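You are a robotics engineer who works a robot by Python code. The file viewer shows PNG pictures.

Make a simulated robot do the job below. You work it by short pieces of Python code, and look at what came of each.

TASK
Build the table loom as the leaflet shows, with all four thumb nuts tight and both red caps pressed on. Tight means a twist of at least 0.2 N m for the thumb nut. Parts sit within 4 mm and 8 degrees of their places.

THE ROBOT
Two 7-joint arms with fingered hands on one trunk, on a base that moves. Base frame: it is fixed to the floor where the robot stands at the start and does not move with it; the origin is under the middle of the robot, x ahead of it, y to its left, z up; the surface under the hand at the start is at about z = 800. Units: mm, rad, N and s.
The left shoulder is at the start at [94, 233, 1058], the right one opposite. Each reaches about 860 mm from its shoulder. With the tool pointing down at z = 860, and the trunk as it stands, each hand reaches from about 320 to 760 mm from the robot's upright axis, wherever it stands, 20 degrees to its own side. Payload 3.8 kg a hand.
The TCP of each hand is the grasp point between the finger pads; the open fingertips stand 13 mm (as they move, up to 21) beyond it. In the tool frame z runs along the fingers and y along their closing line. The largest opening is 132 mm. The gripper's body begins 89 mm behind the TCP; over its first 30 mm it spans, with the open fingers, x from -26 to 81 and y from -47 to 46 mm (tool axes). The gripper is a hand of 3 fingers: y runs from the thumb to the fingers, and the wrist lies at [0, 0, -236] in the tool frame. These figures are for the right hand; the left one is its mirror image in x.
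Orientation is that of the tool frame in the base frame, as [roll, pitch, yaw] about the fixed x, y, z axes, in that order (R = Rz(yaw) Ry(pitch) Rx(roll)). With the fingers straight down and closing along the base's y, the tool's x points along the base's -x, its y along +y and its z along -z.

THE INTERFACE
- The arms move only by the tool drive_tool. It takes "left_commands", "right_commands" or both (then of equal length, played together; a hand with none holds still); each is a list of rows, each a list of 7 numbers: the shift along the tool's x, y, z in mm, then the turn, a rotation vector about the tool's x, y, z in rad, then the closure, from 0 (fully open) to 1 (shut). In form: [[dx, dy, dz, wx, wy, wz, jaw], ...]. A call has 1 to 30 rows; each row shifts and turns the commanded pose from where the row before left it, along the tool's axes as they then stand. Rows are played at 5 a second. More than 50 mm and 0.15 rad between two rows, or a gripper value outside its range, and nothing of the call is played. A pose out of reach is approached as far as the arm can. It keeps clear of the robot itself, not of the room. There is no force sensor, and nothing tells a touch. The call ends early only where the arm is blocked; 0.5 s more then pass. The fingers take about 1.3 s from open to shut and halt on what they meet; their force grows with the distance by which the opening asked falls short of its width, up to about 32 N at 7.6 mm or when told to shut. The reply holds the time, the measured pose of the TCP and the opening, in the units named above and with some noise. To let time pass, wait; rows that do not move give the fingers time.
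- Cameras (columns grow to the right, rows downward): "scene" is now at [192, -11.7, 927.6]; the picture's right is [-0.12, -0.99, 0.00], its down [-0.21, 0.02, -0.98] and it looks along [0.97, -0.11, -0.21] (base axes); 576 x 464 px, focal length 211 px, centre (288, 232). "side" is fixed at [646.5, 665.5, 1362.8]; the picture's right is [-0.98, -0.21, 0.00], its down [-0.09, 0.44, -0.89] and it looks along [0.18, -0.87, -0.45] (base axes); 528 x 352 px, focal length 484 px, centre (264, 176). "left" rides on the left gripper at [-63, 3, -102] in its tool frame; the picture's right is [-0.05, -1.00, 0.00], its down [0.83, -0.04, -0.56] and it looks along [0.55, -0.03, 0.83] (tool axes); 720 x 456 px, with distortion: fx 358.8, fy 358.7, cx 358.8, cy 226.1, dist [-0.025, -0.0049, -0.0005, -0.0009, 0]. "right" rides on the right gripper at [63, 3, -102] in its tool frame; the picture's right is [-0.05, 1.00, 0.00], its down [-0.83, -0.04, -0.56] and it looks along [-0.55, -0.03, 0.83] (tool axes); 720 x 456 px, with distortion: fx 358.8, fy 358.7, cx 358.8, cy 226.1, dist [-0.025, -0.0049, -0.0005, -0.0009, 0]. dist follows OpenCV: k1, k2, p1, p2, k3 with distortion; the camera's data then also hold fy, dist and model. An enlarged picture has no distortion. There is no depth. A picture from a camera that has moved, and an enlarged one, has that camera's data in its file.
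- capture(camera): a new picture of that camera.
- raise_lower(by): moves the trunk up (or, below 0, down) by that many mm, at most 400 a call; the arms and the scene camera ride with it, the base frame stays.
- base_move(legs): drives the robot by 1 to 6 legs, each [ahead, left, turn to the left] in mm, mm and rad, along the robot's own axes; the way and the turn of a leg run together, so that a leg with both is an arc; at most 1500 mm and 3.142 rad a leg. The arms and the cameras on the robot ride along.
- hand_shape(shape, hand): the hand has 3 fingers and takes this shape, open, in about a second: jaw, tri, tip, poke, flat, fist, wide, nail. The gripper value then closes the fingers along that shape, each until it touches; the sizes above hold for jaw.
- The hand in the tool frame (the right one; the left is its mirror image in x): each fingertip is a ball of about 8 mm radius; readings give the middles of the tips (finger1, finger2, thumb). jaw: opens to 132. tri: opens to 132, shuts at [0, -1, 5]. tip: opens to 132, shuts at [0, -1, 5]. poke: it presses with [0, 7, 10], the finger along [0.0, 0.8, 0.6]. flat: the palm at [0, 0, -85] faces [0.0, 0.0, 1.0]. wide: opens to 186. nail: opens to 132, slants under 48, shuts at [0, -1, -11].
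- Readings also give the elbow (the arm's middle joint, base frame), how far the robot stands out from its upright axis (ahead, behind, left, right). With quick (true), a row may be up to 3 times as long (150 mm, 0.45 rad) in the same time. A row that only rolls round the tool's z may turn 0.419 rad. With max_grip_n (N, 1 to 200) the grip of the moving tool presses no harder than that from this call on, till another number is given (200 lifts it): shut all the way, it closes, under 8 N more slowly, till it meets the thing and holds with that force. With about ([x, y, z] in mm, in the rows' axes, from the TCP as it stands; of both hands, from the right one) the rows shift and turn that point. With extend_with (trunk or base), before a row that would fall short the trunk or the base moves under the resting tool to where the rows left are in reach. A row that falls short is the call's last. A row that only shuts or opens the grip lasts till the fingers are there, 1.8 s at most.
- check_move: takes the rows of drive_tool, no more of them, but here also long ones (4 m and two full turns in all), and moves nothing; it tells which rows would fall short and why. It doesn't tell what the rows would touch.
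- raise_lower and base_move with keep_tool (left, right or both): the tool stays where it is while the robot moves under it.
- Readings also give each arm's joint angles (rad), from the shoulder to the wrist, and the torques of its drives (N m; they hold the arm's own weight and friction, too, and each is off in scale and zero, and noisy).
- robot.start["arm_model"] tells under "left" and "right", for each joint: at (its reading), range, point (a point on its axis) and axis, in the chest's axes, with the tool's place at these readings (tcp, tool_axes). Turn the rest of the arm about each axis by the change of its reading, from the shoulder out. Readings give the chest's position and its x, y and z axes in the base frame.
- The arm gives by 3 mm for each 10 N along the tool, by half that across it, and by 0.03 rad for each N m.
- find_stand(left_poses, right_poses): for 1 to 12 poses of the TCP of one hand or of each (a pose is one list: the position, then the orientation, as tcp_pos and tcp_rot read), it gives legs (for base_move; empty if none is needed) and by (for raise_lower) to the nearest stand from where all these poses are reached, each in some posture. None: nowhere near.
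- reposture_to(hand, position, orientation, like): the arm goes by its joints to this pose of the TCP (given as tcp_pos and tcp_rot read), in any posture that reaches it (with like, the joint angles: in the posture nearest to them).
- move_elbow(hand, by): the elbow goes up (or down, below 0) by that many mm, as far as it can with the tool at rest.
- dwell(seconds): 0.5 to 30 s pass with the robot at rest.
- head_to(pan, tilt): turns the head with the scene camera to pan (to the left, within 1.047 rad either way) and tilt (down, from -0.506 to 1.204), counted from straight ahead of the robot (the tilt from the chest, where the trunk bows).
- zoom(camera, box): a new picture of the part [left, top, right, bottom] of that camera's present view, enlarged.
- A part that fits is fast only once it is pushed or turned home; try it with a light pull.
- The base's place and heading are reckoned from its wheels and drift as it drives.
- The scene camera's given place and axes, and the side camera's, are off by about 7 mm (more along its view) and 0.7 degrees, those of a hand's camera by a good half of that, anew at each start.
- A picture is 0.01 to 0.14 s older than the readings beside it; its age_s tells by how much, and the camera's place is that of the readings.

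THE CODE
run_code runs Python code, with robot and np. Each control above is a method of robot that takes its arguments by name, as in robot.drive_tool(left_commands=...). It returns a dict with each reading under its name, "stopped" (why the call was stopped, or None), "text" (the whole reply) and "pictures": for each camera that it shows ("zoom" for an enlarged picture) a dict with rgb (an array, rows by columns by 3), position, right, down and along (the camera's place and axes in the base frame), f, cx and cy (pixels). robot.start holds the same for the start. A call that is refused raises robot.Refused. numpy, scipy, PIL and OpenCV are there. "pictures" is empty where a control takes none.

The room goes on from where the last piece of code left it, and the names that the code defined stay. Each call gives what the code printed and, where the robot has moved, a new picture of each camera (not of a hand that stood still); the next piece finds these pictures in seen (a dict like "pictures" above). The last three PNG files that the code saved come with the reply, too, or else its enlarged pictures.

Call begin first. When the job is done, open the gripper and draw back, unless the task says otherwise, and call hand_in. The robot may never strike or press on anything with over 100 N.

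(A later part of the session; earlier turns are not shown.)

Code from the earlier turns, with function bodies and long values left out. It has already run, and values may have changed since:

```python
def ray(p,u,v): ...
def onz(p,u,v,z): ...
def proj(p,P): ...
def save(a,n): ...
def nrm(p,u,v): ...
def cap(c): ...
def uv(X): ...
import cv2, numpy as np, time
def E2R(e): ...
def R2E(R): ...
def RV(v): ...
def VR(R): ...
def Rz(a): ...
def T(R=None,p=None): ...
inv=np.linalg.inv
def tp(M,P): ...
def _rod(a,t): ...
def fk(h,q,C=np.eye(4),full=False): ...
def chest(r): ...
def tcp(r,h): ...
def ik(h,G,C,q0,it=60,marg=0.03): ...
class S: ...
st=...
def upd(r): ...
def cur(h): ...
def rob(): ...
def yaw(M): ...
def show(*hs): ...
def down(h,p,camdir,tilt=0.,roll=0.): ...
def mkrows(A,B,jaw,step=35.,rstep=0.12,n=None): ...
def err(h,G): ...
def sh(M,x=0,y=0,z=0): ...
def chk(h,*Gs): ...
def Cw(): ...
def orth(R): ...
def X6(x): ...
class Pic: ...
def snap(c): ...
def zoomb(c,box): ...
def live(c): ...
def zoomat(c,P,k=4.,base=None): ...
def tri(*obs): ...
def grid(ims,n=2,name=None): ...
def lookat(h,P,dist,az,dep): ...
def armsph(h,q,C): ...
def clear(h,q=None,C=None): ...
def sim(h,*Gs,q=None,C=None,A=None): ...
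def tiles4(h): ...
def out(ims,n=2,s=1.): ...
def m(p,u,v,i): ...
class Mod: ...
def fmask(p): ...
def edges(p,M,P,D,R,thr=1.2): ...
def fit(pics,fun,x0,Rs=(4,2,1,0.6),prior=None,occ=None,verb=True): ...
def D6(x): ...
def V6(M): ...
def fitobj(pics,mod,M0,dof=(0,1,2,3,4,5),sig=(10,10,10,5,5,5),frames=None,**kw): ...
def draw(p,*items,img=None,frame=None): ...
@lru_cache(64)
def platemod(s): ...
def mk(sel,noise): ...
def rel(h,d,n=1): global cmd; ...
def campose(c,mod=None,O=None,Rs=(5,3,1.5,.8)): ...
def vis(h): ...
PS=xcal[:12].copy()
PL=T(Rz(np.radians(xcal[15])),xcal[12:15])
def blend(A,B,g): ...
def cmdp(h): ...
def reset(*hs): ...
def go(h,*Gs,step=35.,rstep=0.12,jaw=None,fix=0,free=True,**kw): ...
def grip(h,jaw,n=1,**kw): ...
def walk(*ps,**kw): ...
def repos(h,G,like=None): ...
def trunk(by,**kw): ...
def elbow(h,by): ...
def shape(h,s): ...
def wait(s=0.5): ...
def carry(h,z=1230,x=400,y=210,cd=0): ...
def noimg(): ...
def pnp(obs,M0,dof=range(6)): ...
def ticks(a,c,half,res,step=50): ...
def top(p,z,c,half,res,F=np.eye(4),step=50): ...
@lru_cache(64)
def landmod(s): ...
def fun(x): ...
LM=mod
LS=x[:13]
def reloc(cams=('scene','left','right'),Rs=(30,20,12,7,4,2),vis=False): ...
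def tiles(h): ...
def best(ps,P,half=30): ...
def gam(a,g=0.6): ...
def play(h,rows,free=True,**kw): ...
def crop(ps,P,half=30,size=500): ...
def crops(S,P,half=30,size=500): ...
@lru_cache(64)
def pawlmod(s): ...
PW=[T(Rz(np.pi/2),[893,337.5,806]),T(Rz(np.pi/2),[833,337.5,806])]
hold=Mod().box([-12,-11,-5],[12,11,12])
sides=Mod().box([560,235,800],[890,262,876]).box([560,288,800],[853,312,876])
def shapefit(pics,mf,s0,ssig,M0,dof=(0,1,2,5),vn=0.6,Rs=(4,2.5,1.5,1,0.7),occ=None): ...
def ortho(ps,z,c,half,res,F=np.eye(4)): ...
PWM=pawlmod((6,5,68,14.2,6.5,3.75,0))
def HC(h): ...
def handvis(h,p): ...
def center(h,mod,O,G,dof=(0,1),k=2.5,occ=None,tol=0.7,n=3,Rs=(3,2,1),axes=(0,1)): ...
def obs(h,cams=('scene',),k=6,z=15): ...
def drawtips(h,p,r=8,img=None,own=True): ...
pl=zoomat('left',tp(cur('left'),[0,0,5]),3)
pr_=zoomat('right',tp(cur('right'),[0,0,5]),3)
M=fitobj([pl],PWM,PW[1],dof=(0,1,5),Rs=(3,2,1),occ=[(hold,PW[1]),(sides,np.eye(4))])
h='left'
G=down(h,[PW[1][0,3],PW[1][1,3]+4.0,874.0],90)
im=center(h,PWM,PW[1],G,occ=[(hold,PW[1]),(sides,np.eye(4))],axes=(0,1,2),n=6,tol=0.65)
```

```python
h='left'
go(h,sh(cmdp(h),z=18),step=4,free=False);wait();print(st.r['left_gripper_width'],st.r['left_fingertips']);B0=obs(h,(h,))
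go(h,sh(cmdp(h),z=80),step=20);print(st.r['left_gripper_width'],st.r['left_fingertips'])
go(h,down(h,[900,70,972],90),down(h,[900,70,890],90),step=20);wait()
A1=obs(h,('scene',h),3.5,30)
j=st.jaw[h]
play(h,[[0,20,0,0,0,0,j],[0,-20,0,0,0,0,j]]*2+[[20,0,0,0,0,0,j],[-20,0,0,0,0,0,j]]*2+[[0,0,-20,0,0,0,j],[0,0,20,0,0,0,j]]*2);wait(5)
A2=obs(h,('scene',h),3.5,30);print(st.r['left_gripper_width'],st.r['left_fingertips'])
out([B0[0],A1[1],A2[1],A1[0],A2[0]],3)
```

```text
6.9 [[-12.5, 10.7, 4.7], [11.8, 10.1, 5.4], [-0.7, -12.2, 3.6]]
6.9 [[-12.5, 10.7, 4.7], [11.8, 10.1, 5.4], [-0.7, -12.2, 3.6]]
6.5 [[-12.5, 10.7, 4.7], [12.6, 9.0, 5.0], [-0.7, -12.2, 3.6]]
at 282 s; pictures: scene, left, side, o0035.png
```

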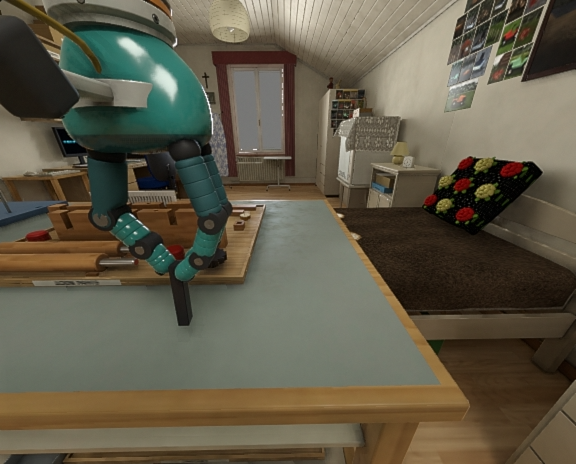

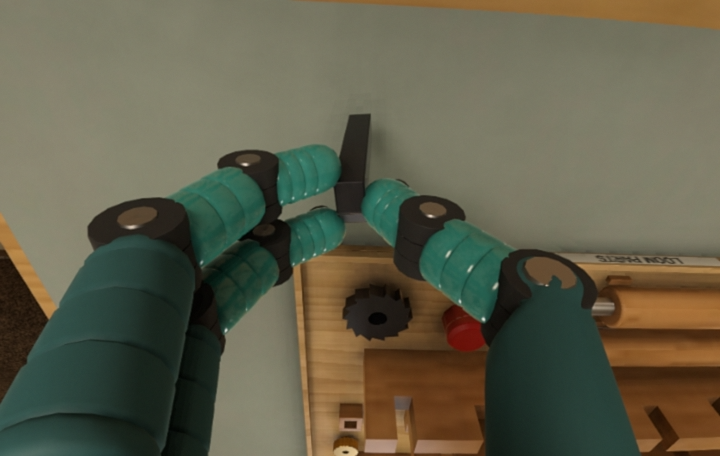

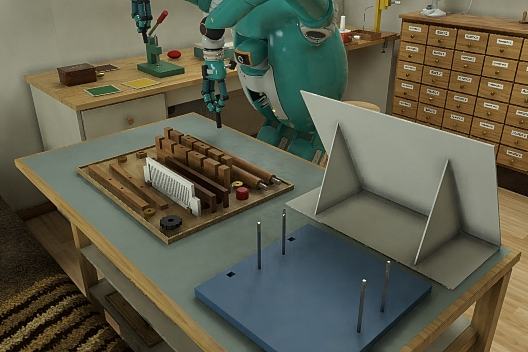

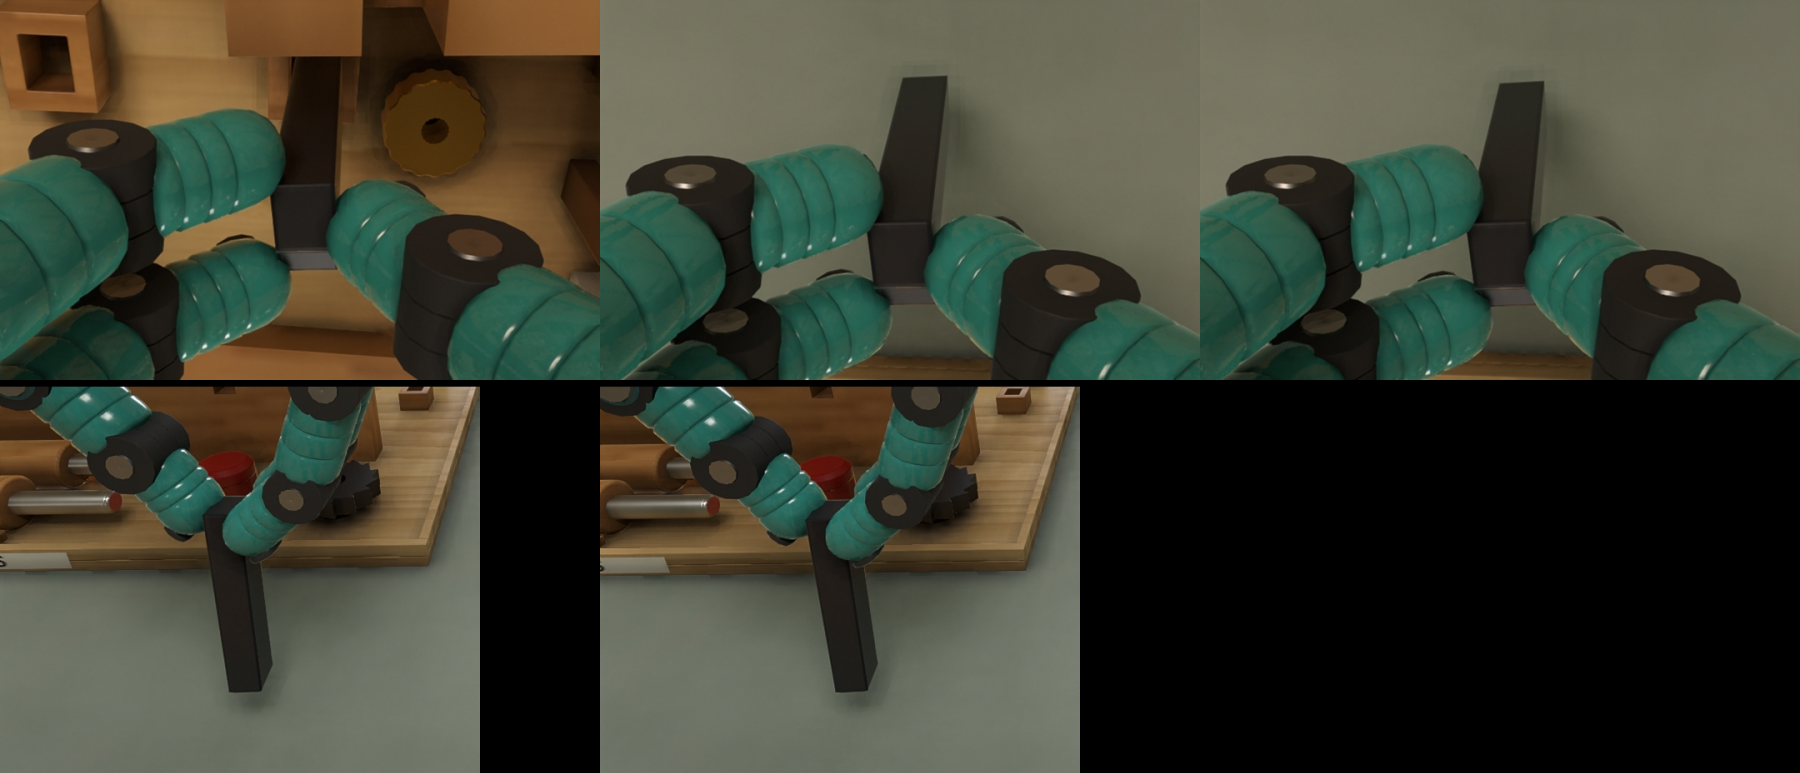

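```python
def toB(v=440):
    u=rob()[0,3]
    walk((u,-540,90),(200,-540,90),(200,-540,0),(-430,-540,0));walk((-430,v,0));reloc();show()
def toA(u=780):
    v=rob()[1,3]
    walk((-430,v,0),(-430,-540,0),(200,-540,0),(200,-540,90));walk((u,-540,90),(u,-430,90));reloc();show()
def totrunk(z): 
    d=z-st.r['chest position'][2]
    if abs(d)>5: trunk(d)
def reloc(cams=('scene','left','right'),Rs=(30,20,12,7,4,2),vis=False):
    pics=[snap(c) for c in cams];c=tp(rob(),[450,0,0]);Cs=[inv(p.pose()) for p in pics]
    def Dw(x): return T(None,c)@T(Rz(np.radians(x[2]/8)),[x[0],x[1],0])@T(None,-c)
    x=fit(pics,lambda x:(LM,[C@Dw(x) for C in Cs]),np.zeros(3),Rs=Rs,prior=lambda x:x/30,verb=False)
    st.W=st.W@Dw(x);print('reloc dx %.1f dy %.1f da %.2f'%(x[0],x[1],x[2]/8),'n=%d med=%.2f in=%.2f'%st.q)
    if vis or st.q[1]>1.3: out([draw(p,(LM,np.eye(4))) for p in pics],3)
go('left',down('left',[860,90,1050],90),carry('left',1165));go('right',carry('right',1165));totrunk(1180)
toB();print(st.r['left_fingertips'],st.r['right_fingertips'])
```

```text
reloc dx -1.2 dy 2.4 da -0.12 n=410 med=2.46 in=0.08
robot [-429.  431.] -0.6 chest z 1178.0 out [450.0, 280.0, 502.0, 507.0] t 310.8
left [ -23.6  635.9 1223.6] x [ 1.    -0.011  0.   ] z [ 0.     0.001 -1.   ] w 4.4 q [ 1.94  1.19 -1.01  1.7   2.03 -2.   -0.48] elb [-167.  863. 1323.]
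right [ -29.1  216.5 1222.2] x [-1.     0.011 -0.001] z [ 0.001 -0.    -1.   ] w 0.0 q [ 1.92  1.2  -1.    1.72  2.03 -2.01 -0.47] elb [-178.   -5. 1322.]
[[-12.5, 10.7, 4.7], [12.6, 9.0, 5.0], [-0.7, -12.2, 3.6]] [[11.7, -0.7, 2.6], [-11.4, -0.4, 3.2], [0.5, -3.2, 2.3]]
at 311 s; pictures: scene, right, left, side, o0036.png
```

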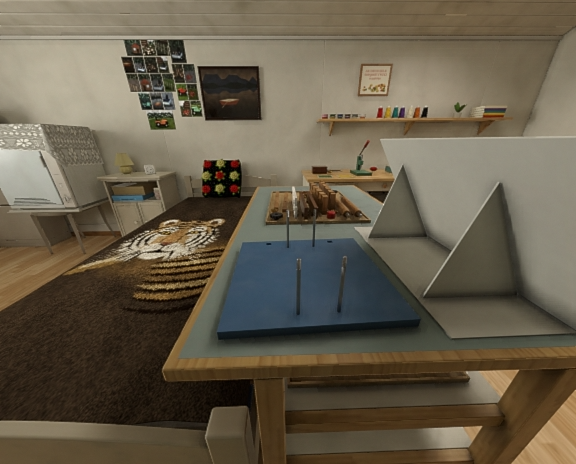

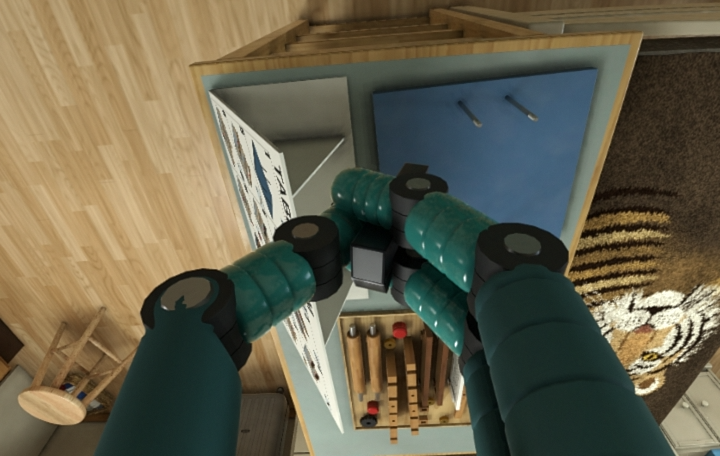

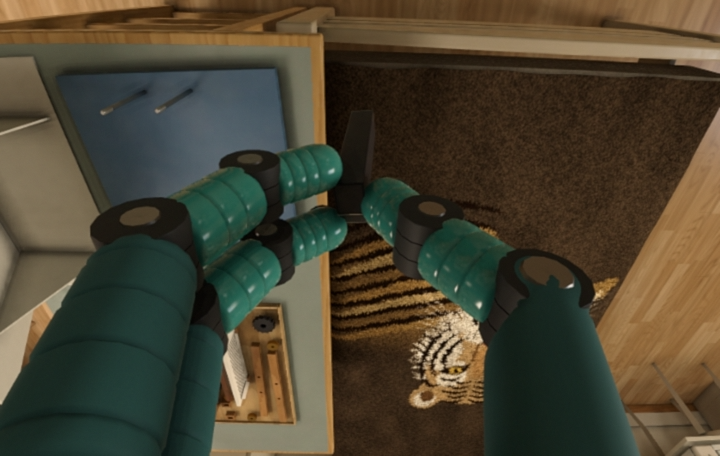

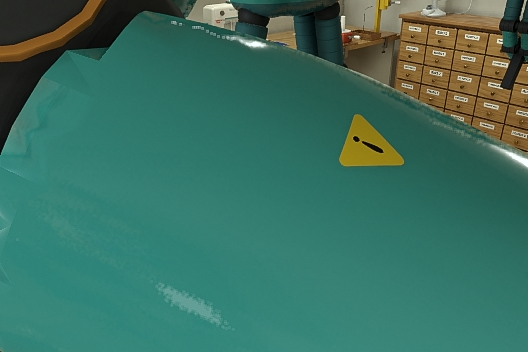

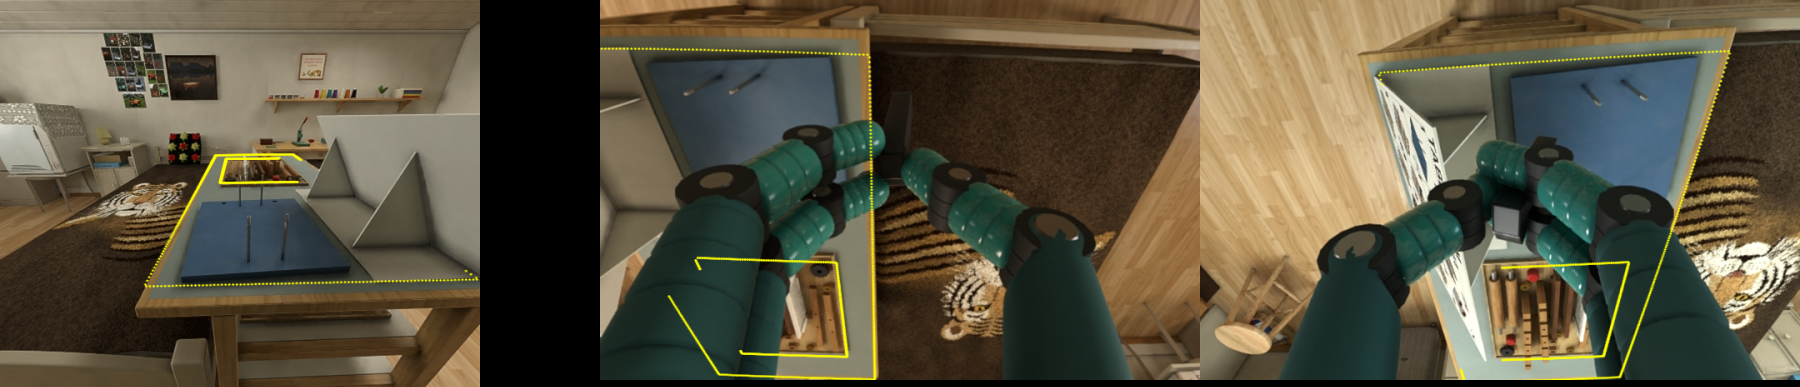

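```python
import copy
def lm2():
    m=copy.deepcopy(LM);m.segs=m.segs[:8];u0,u1,v0,v1,a,zt=LS[:6];w=13.5
    m.loop(tp(T(Rz(np.radians(a)),[0,0,zt]),[[u0-w,v0-w,0],[u1+w,v0-w,0],[u1+w,v1+w,0],[u0-w,v1+w,0]]),[25,15,25,15])
    m.loop(tp(PL,[[PS[0],-150,0],[PS[1],-150,0],[PS[1],150,0],[PS[0],150,0]]),25)
    return m
LM2=lm2()
def reloc(cams=('scene','left','right'),vis=False,rng=56,pics=None):
    pics=pics or [snap(c) for c in cams];c=tp(rob(),[450,0,0]);Cs=[inv(p.pose()) for p in pics]
    def Dw(x): return T(None,c)@T(Rz(np.radians(x[2]/8)),[x[0],x[1],0])@T(None,-c)
    g=np.arange(-rng,rng+1,4.);A=np.arange(-rng/2,rng/2+1,4.);Sc=np.zeros((len(A),len(g),len(g)));X,Y=np.meshgrid(g,g,indexing='ij');off=np.stack([X,Y,0*X],-1).reshape(-1,1,3)
    for p,C in zip(pics,Cs):
        m=fmask(p);I=cv2.GaussianBlur(p._f,(0,0),1.3);gx=cv2.Sobel(I,cv2.CV_32F,1,0)/8;gy=cv2.Sobel(I,cv2.CV_32F,0,1)/8
        J=np.stack([(gx*gx).sum(2),(gx*gy).sum(2),(gy*gy).sum(2)],-1)*(m==0)[...,None]
        P,D=LM2.pts(None);Q=tp(C,P);q=p.pc(Q);H,W=m.shape;k=~LM2.hidden(P,p.pose()[:3,3])&(Q[:,2]>80)&(q[:,0]>0)&(q[:,0]<W)&(q[:,1]>0)&(q[:,1]<H);P=P[k];D=D[k]
        if len(P)<5: continue
        t=p.pc(tp(C,P+D))-p.pc(tp(C,P));t/=np.linalg.norm(t,axis=1)[:,None];n=np.stack([-t[:,1],t[:,0]],1)
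        for i,a in enumerate(A):
            q=p.pc(tp(C,tp(Dw([0,0,a]),P)[None]+off)).astype(np.float32);j=cv2.remap(J,q[...,0],q[...,1],cv2.INTER_LINEAR)
            e=np.sqrt(np.maximum(j[...,0]*n[:,0]**2+2*j[...,1]*n[:,0]*n[:,1]+j[...,2]*n[:,1]**2,0));Sc[i]+=np.minimum(e,10).sum(1).reshape(X.shape)
    i,j,k=np.unravel_index(Sc.argmax(),Sc.shape);x0=np.array([g[j],g[k],A[i]])
    x=fit(pics,lambda x:(LM2,[C@Dw(x) for C in Cs]),x0,Rs=(6,4,3),prior=lambda x:(x-x0)/30,verb=False)
    st.W=st.W@Dw(x);print('reloc dx %.1f dy %.1f da %.2f'%(x[0],x[1],x[2]/8),'n=%d med=%.2f in=%.2f'%st.q,'peak %.2f'%(Sc.max()/np.median(Sc)))
    if vis or st.q[1]>1.3: out([draw(p,(LM2,np.eye(4))) for p in pics],3)
t0=time.time();reloc(vis=True);print(time.time()-t0);show()
```

```text
reloc dx -20.8 dy -15.5 da 0.55 n=719 med=0.68 in=0.21 peak 1.96
4.973881483078003
robot [-408.  451.] -1.1 chest z 1178.0 out [450.0, 280.0, 502.0, 507.0] t 310.8
left [  -0.6  651.7 1223.6] x [ 1.    -0.021  0.   ] z [ 0.     0.001 -1.   ] w 4.4 q [ 1.94  1.19 -1.01  1.7   2.03 -2.   -0.48] elb [-142.  880. 1323.]
right [ -10.1  232.3 1222.2] x [-1.     0.02  -0.001] z [ 0.001 -0.    -1.   ] w 0.0 q [ 1.92  1.2  -1.    1.72  2.03 -2.01 -0.47] elb [-161.   12. 1322.]
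at 311 s; pictures: o0037.png
```

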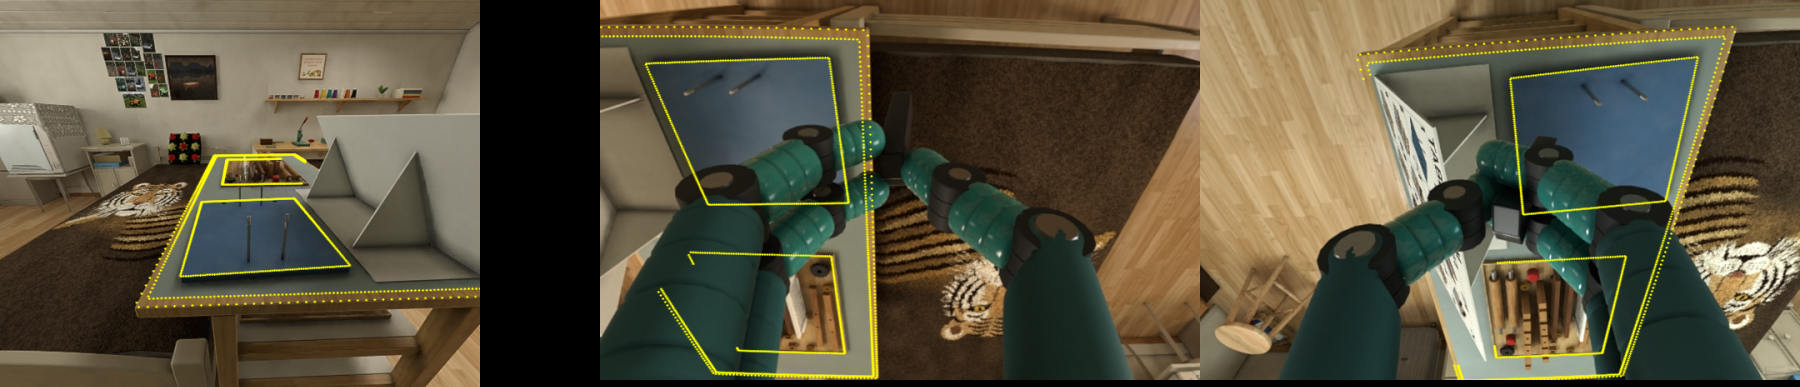

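```python
walk((-312,330,0));totrunk(1130);reloc(rng=16);show()
PM=copy.deepcopy(platemod(tuple(PS)));PM.segs=[(a,b,8 if n==4 else n) for a,b,n in PM.segs]
STAT=[(PM,PL)]
def fixcam(pics,occ=None,sig=(1.,1.,1.,.12,.12,.12),Rs=(3,1.5,0.8),mod=None,about=None):
    """refine one camera's pose on the static model; pics all from that camera"""
    K=pics[0].pose();sig=np.array(sig);mod=mod or PM
    x=fit(pics,lambda x:(mod,[inv(K@D6(x))@PL]*len(pics)),np.zeros(6),Rs=Rs,prior=lambda x:x/sig,occ=occ,verb=False)
    for p in pics: p.fix=K@D6(x)
    return x
h='left'
IH={h:inv(down(h,[0,4,66.8],90))@T(Rz(np.pi/2),[0,0,0])}
OG=PL@T(Rz(-np.pi/2),[PS[7],-PS[8],0])
G=sh(OG,z=10)@inv(IH[h]);print(V6(G),sim(h,sh(G,z=130,x=-60,y=40),sh(G,z=80),G),clear('right'))
```

```text
reloc dx 0.9 dy -1.0 da -0.11 n=551 med=0.40 in=0.41 peak 1.46
robot [-309.  331.] 0.4 chest z 1128.1 out [448.0, 280.0, 514.0, 517.0] t 314.1
left [  90.2  542.3 1175.6] x [ 1.     0.    -0.004] z [-0.004 -0.002 -1.   ] w 4.5 q [ 2.15  1.29 -1.    1.82  2.11 -2.01 -0.38] elb [ -30.  775. 1269.]
right [  89.9  121.3 1175.6] x [-1.    -0.002 -0.002] z [ 0.002 -0.001 -1.   ] w 0.0 q [ 2.14  1.31 -0.99  1.83  2.11 -2.02 -0.38] elb [ -30. -114. 1272.]
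[ 310.738  323.268  896.153  130.109 -124.385    0.   ] [(np.float64(0.0), 146, array([ 1.99,  0.61, -1.11,  1.19,  1.62, -1.81, -2.07])), (np.float64(0.0), 98, array([ 2.02,  0.32, -1.18,  0.64,  1.53, -1.71, -2.35])), (np.float64(0.0), 95, array([ 1.89,  0.31, -1.22,  0.69,  1.49, -1.59, -2.33]))] 74.8436187215326
at 314 s; pictures: scene, right, left, side
```

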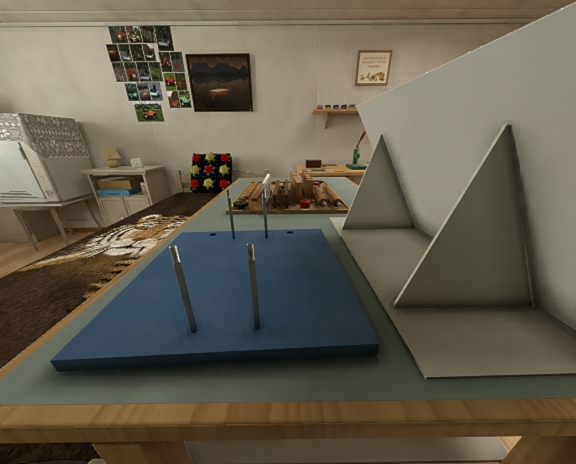

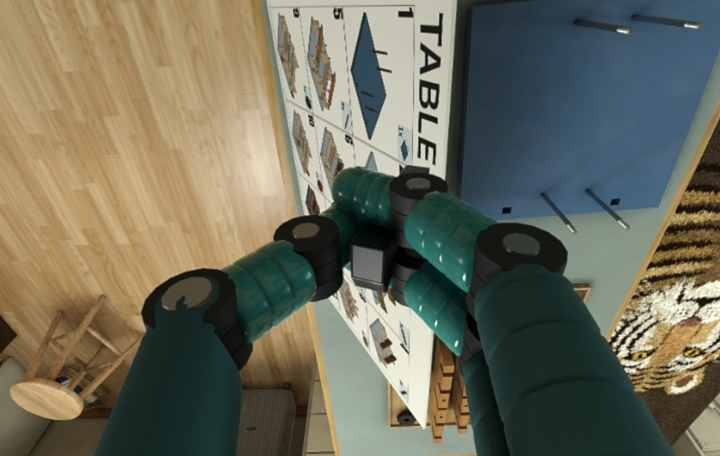

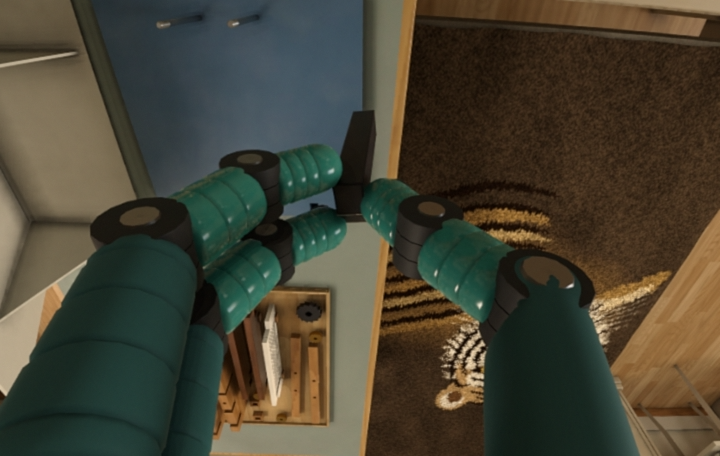

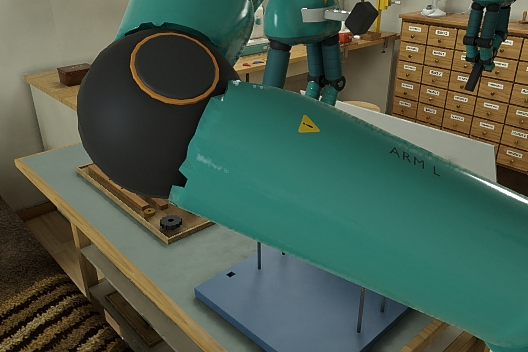

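```python
h='left'
go(h,sh(G,z=130,x=-60,y=40),sh(G,z=80));go(h,sh(G,z=4),step=15);wait()
def grab(h,P,own=True,scene=True,other=None,side=False,ks=4.5,ko=2.5):
    gs=[]
    if own: gs.append([snap(h),zoomat(h,P,ko)])
    if scene: s0=snap('scene');gs.append([zoomat('scene',tp(PL,[0,0,30]),1.6,s0),zoomat('scene',P,ks,s0)])
    if other: gs.append([snap(other),zoomat(other,P,3)])
    if side: s0=snap('side');gs.append([zoomat('side',tp(PL,[0,0,30]),2,s0),zoomat('side',P,6,s0)])
    return gs
def measure(h,mod,gs,O=None,Rs=(3,1.5,.8),sig=(3,3,3,3,3,3),occ=None,vis=False,verb=True,use=None):
    O=cur(h)@IH[h] if O is None else O
    for g in gs:
        x=fixcam(g,occ=[(mod,O)],sig={'scene':(2,2,2,.25,.25,.25),'side':(.3,.3,.3,.03,.03,.03)}.get(g[0].cam,(1,1,1,.12,.12,.12)))
        if verb: print('  cam',g[0].cam,x.round(2),'n=%d med=%.2f in=%.2f'%st.q)
    if gs[0][0].cam==h: H=handvis(h,gs[0][0]);O=H@IH[h]
    else: H=cur(h)
    pics=[p for g in gs for p in g[1:]]
    O=fitobj(pics,mod,O,Rs=Rs,sig=sig,occ=STAT+(occ or []),verb=verb);IH[h]=inv(H)@O
    if vis: out([draw(p,(PM,PL),(mod,O),img=gam(p,.7)) for p in pics])
    return O
gs=grab(h,OG[:3,3]+[0,0,35]);O=measure(h,PWM,gs,Rs=(6,4,2,1),sig=(2,2,2,6,6,6),vis=True);print(V6(inv(OG)@O),st.sd)
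```

```text
cam left [-0.65  0.21  0.99  0.   -0.06  0.13] n=82 med=0.14 in=0.78
  cam scene [-0.16 -0.36 -0.41 -0.05  0.04  0.04] n=484 med=0.11 in=0.77
fit n=81 med=0.103 in=0.68
[ 1.783  8.904 15.014  6.571  4.628 -7.023] [0.139 0.143 0.346 0.26  0.297 0.634]
at 320 s; pictures: scene, left, side, o0038.png
```

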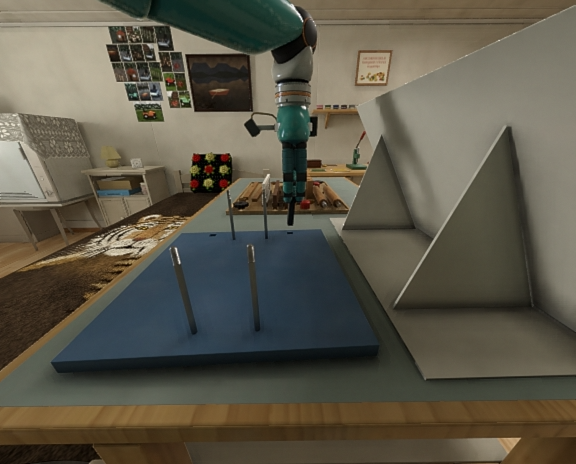

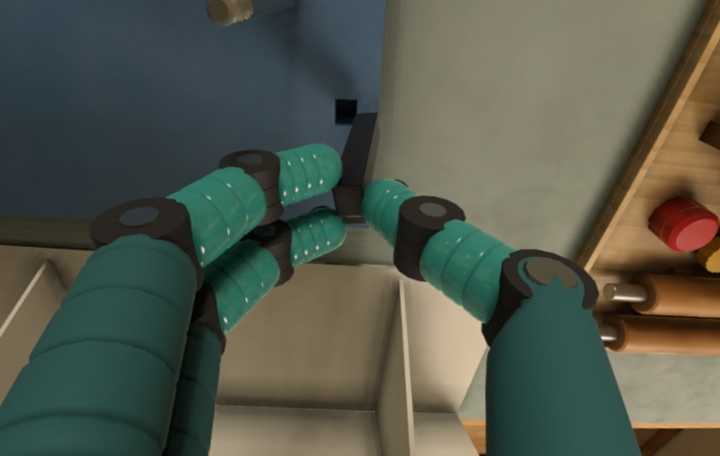

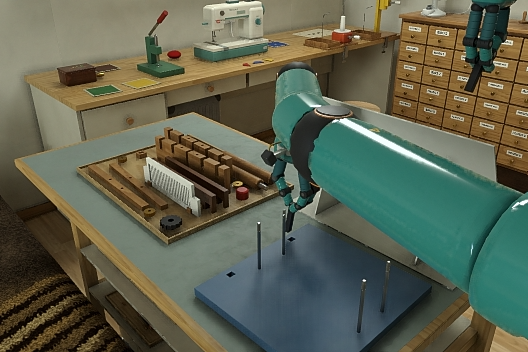

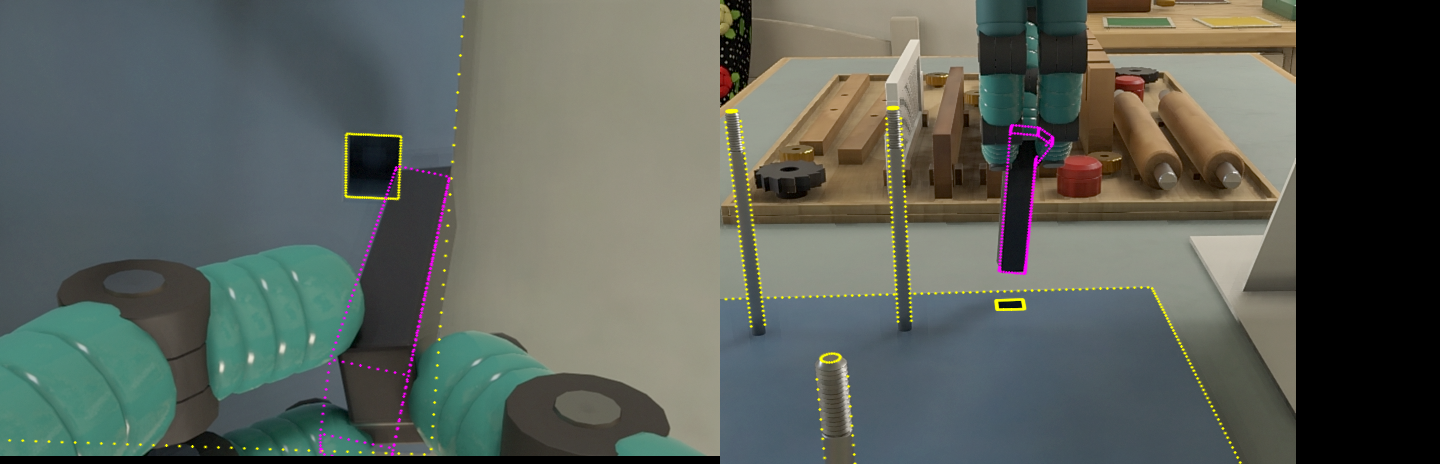

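```python
a=gs[0][1];b=gs[1][1]
O=pnp([(a,[-6,-5,0],399,166),(a,[-6,5,0],449,167),(a,[-6,-5,68],339,349),(a,[-6,5,68],409,347),(a,[6,-5,68],351,424),(a,[6,5,68],413,422),(b,[-6,-5,0],278,271),(b,[6,-5,0],305,272)],O);print(V6(inv(OG)@O))
IH[h]=inv(handvis(h,a))@O
gs=gs+grab(h,OG[:3,3]+[0,0,35],own=False,scene=False,side=True)
fixcam(gs[2],occ=[(PWM,O)],sig=(.3,.3,.3,.03,.03,.03))
s,O2,ims=shapefit([g[1] for g in gs],pawlmod,[6,5,68,14.2,6.5,3.75,0],[.2,.2,2,.3,.3,.3,1],O,dof=range(6),vn=0.15,Rs=(1.5,1,.6),occ=STAT);print(s,V6(inv(OG)@O2),st.sd)
out(ims,3)
```

```text
pnp rms px 2.57
[ 1.366 10.711 13.464  6.897  2.526  7.007]
fit n=115 med=0.049 in=0.90
[ 5.924  4.97  66.618 14.2    6.5    3.75   0.   ] [ 1.01  10.954 14.592  7.174  3.378  8.514] [0.07  0.07  0.688 0.3   0.3   0.3   1.    0.191 0.164 0.272 0.216 0.275 0.577 0.136 0.142 0.13  0.142 0.122 0.139]
at 320 s; pictures: o0039.png
```

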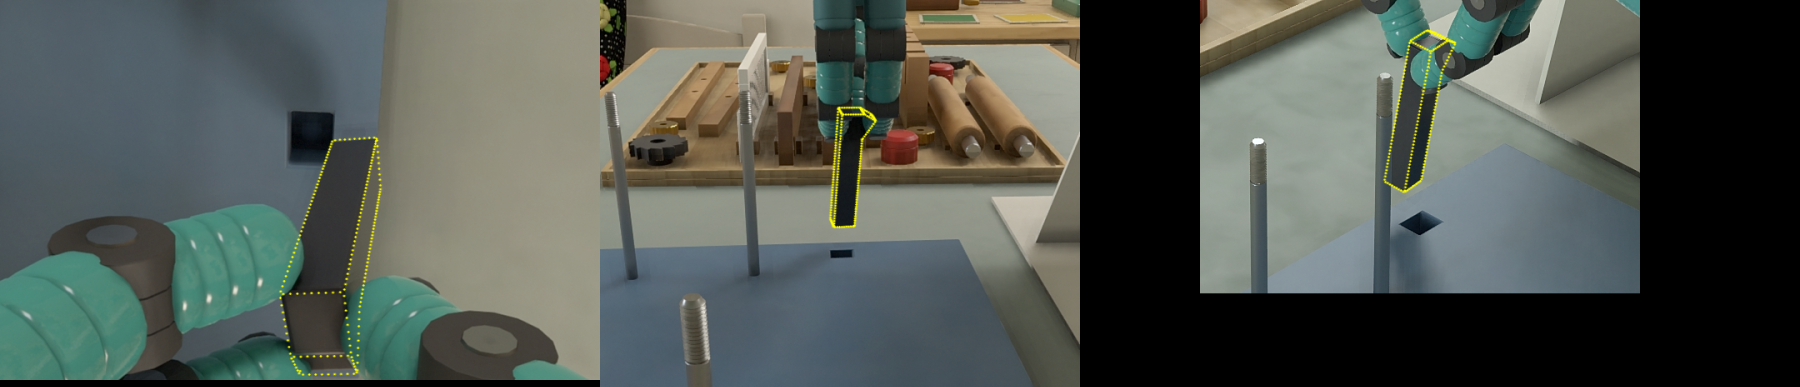

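```python
PWM=pawlmod((5.95,4.97,67,14.2,6.5,3.75,0));IH[h]=inv(handvis(h,a))@O2
def fmask(p):
    if getattr(p,'_m',None) is None:
        a=cv2.GaussianBlur(p.rgb,(0,0),1.5).astype(float);m=((a[...,1]>1.55*a[...,0]+3)&(a[...,1]>0.92*a[...,2])).astype(np.uint8)
        m=cv2.morphologyEx(m,cv2.MORPH_OPEN,np.ones((5,5),np.uint8));k=int(p.f/360*3)|1
        m=cv2.morphologyEx(m,cv2.MORPH_CLOSE,cv2.getStructuringElement(cv2.MORPH_ELLIPSE,(k*2+1,k*2+1)))
        p._m=cv2.dilate(m,np.ones((9,9),np.uint8));p._f=np.sqrt(p.rgb.astype(np.float32)+8)*16
    return p._m
def nudge(h,O,Og,g=1.,step=10,**kw):
    """move the hand so that the part goes from O toward Og"""
    return go(h,blend(O,Og,g)@inv(O)@cmdp(h),step=step,rstep=0.05,free=False,**kw)
def servo(h,mod,Og,look,tol,n=6,O=None,g0=1.,**kw):
    for i in range(n):
        if O is not None and i==0: nudge(h,O,Og,g0)
        wait();O=measure(h,mod,look(),verb=False,**kw);e=V6(inv(Og)@O);print('  e',e.round(2),'n=%d med=%.2f in=%.2f'%st.q)
        if st.q[2]<0.5: print('poor fit');break
        if np.all(np.abs(e)<tol) or i==n-1: break
        nudge(h,O,Og,0.8 if np.abs(e/tol).max()>3 else 0.6)
    return O
look=lambda:grab(h,OG[:3,3]+[0,0,30],side=True)
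O=servo(h,PWM,sh(OG,z=6),look,np.array([1,1,1.5,.8,.8,.8]),n=3,O=O2)
O=servo(h,PWM,sh(OG,z=2),look,np.array([.35,.4,1,.8,.8,.8]),n=7,O=O)
gs=look();O=measure(h,PWM,gs,vis=True);print(V6(inv(OG)@O))
```

```text
e [-0.67 -1.3  -0.1   0.29  0.16 -0.22] n=127 med=0.08 in=0.86
  e [-2.76 -2.2   0.38 -0.27  2.18 -1.  ] n=127 med=0.07 in=0.83
  e [-0.35  0.81 -0.64 -0.11  0.41 -0.69] n=127 med=0.10 in=0.84
  e [-0.24  0.13  0.83 -0.14 -0.02  0.03] n=127 med=0.08 in=0.82
  cam left [-0.76  0.48  0.25 -0.04 -0.03 -0.02] n=94 med=0.14 in=0.77
  cam scene [-0.34 -0.39 -0.42 -0.06  0.05  0.03] n=457 med=0.11 in=0.75
  cam side [-0.02  0.03  0.05  0.01  0.   -0.01] n=388 med=0.08 in=0.87
fit n=127 med=0.080 in=0.81
[-0.245  0.127  2.829 -0.136 -0.014  0.022]
at 326 s; pictures: scene, left, side, o0040.png
```

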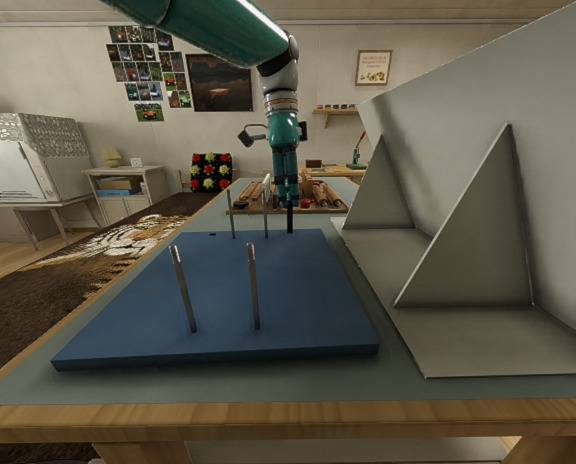

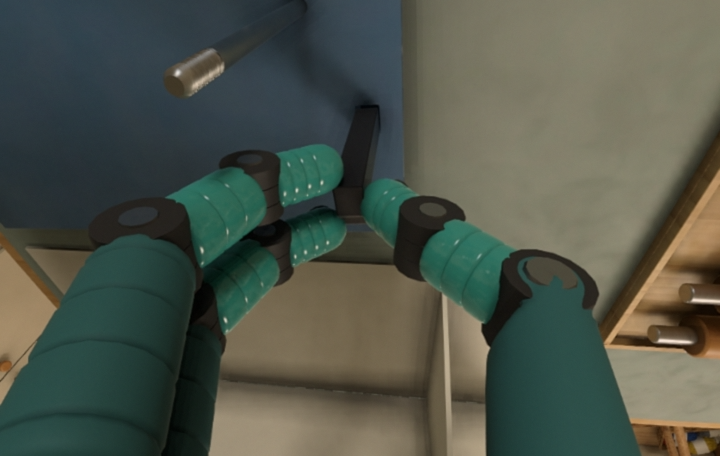

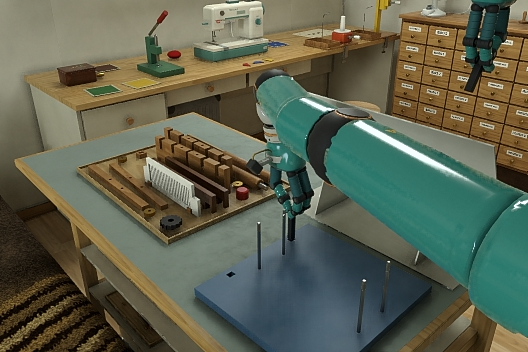

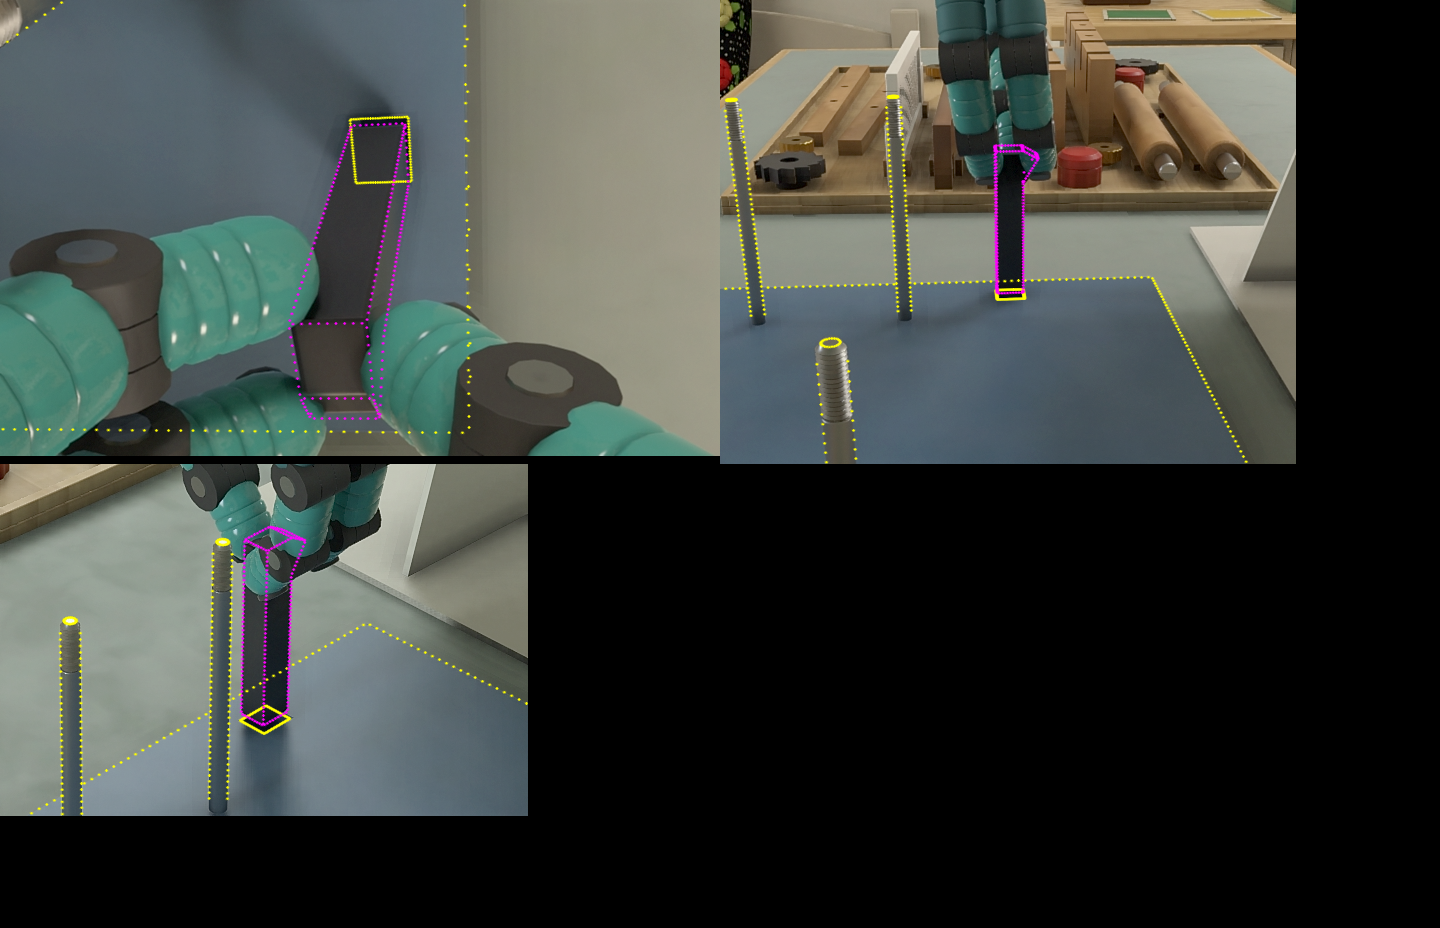

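```python
IH0=IH[h].copy()
go(h,sh(cmdp(h),z=-5),free=False);wait()
gs=look();O=measure(h,PWM,gs,vis=True,verb=False);print(V6(inv(OG)@O),V6(inv(IH0)@IH[h]),st.q,st.r['left_fingertips'])
```

```text
[-0.119  0.033 -4.516 -0.056  0.196  0.148] [-0.131  0.072 -1.486  0.105  0.243  0.11 ] (106, 0.05302975962919061, 0.9056603773584906) [[-12.5, 10.7, 4.7], [12.6, 9.0, 5.0], [-0.7, -12.2, 3.6]]
at 327 s; pictures: scene, left, side, o0041.png
```

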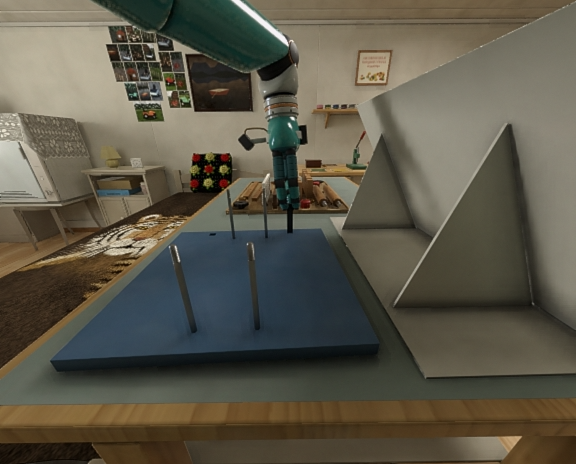

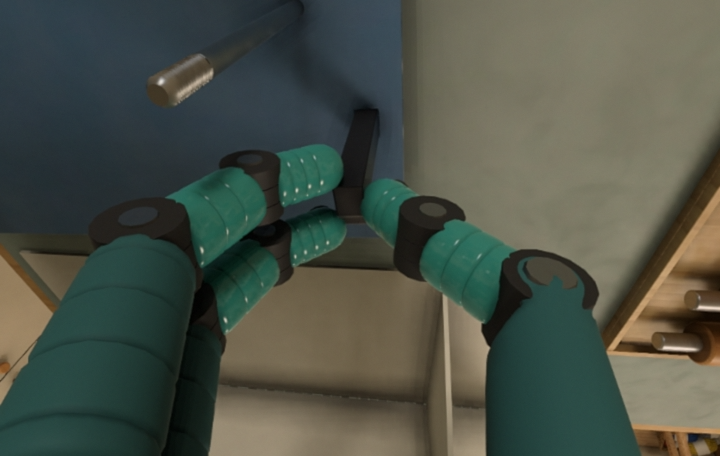

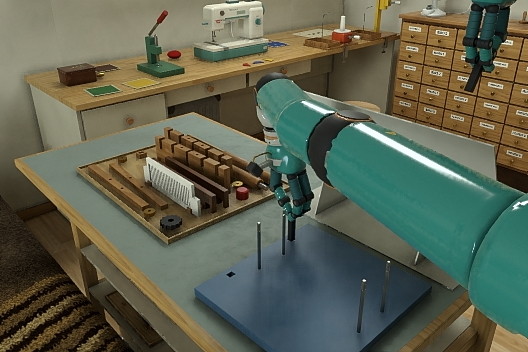

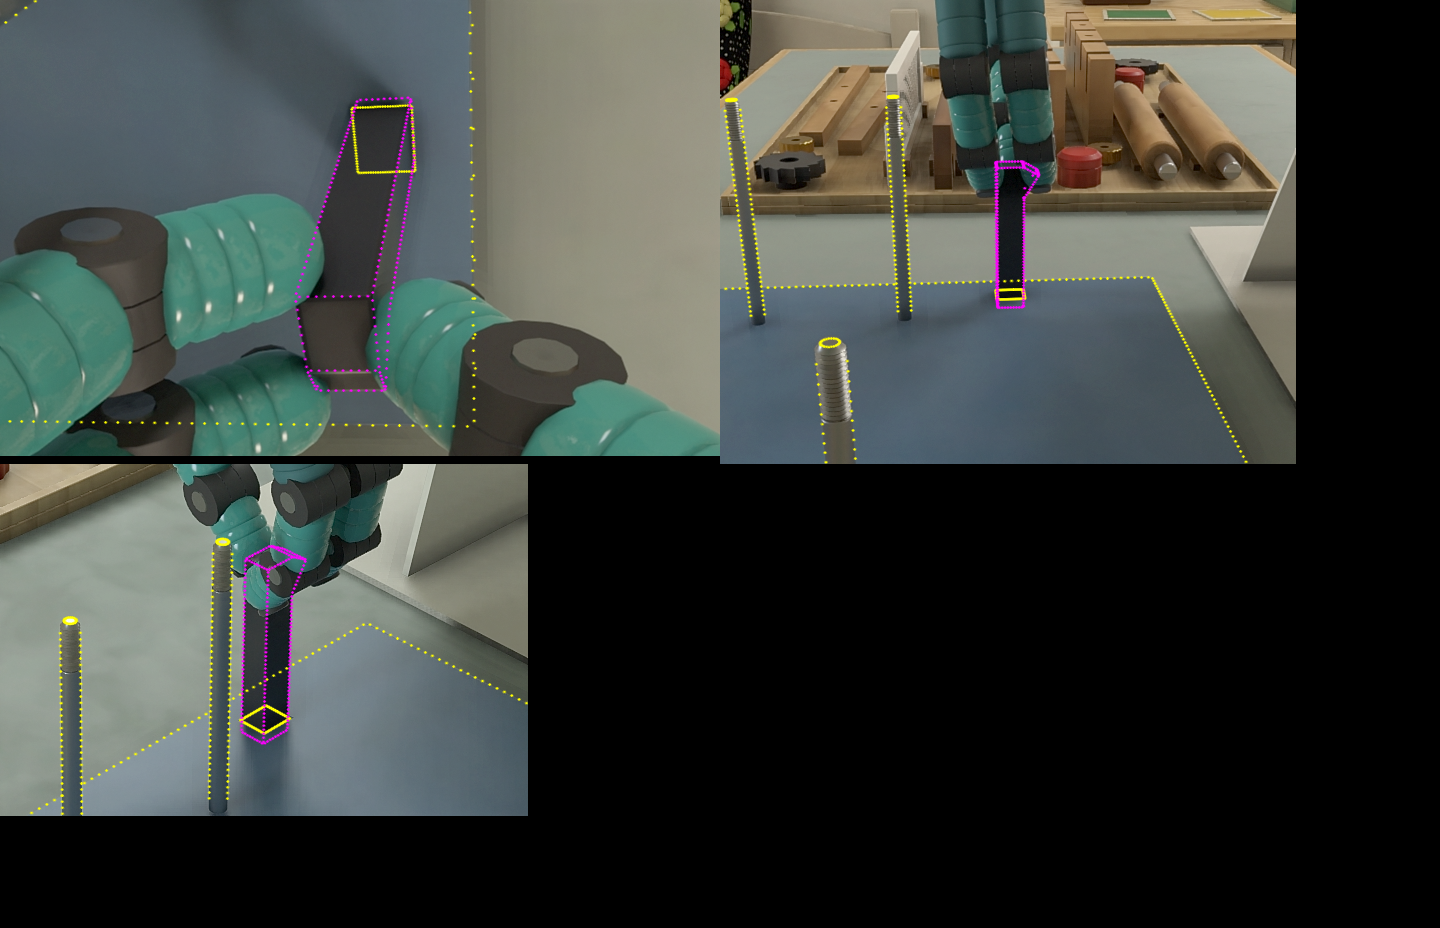

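```python
for i in range(4):
    z0=O[2,3];go(h,sh(cmdp(h),z=-3),free=False);wait()
    gs=look();O=measure(h,PWM,gs,verb=False);print(V6(inv(OG)@O),V6(inv(IH0)@IH[h]),st.q[1:],st.r['left_fingertips'])
    if z0-O[2,3]<1.2: break
out([draw(g[1],(PM,PL),(PWM,O),img=gam(g[1],.7)) for g in gs],3)
```

```text
[-0.136  0.053 -6.131 -0.073  0.225  0.097] [-0.052  0.039 -1.584  0.101  0.219  0.053] (0.059359879592604886, 0.8952380952380953) [[-12.5, 10.7, 4.7], [12.6, 9.0, 5.0], [-0.7, -12.2, 3.6]]
[ -0.162  -0.144 -10.308   0.526  -0.594  -0.149] [ 0.921  0.659 -1.726  0.683 -0.53  -0.194] (0.06759761175821312, 0.9278350515463918) [[-12.5, 10.7, 4.7], [12.6, 9.0, 5.0], [-0.7, -12.2, 3.6]]
[ -0.202   0.152 -13.45    0.004  -0.303   0.015] [ 0.584  0.053 -1.669  0.147 -0.302 -0.041] (0.06059396831036832, 0.9310344827586207) [[-12.5, 10.7, 4.7], [12.6, 9.0, 5.0], [-0.7, -12.2, 3.6]]
[ -0.244   0.178 -14.639   0.222   0.825   1.025] [-0.797  0.1   -1.121  0.291  0.919  0.968] (0.061581069543916046, 0.8690476190476191) [[-11.7, 9.8, 5.5], [12.6, 9.0, 5.0], [-0.7, -12.2, 3.6]]
at 331 s; pictures: scene, left, side, o0042.png
```

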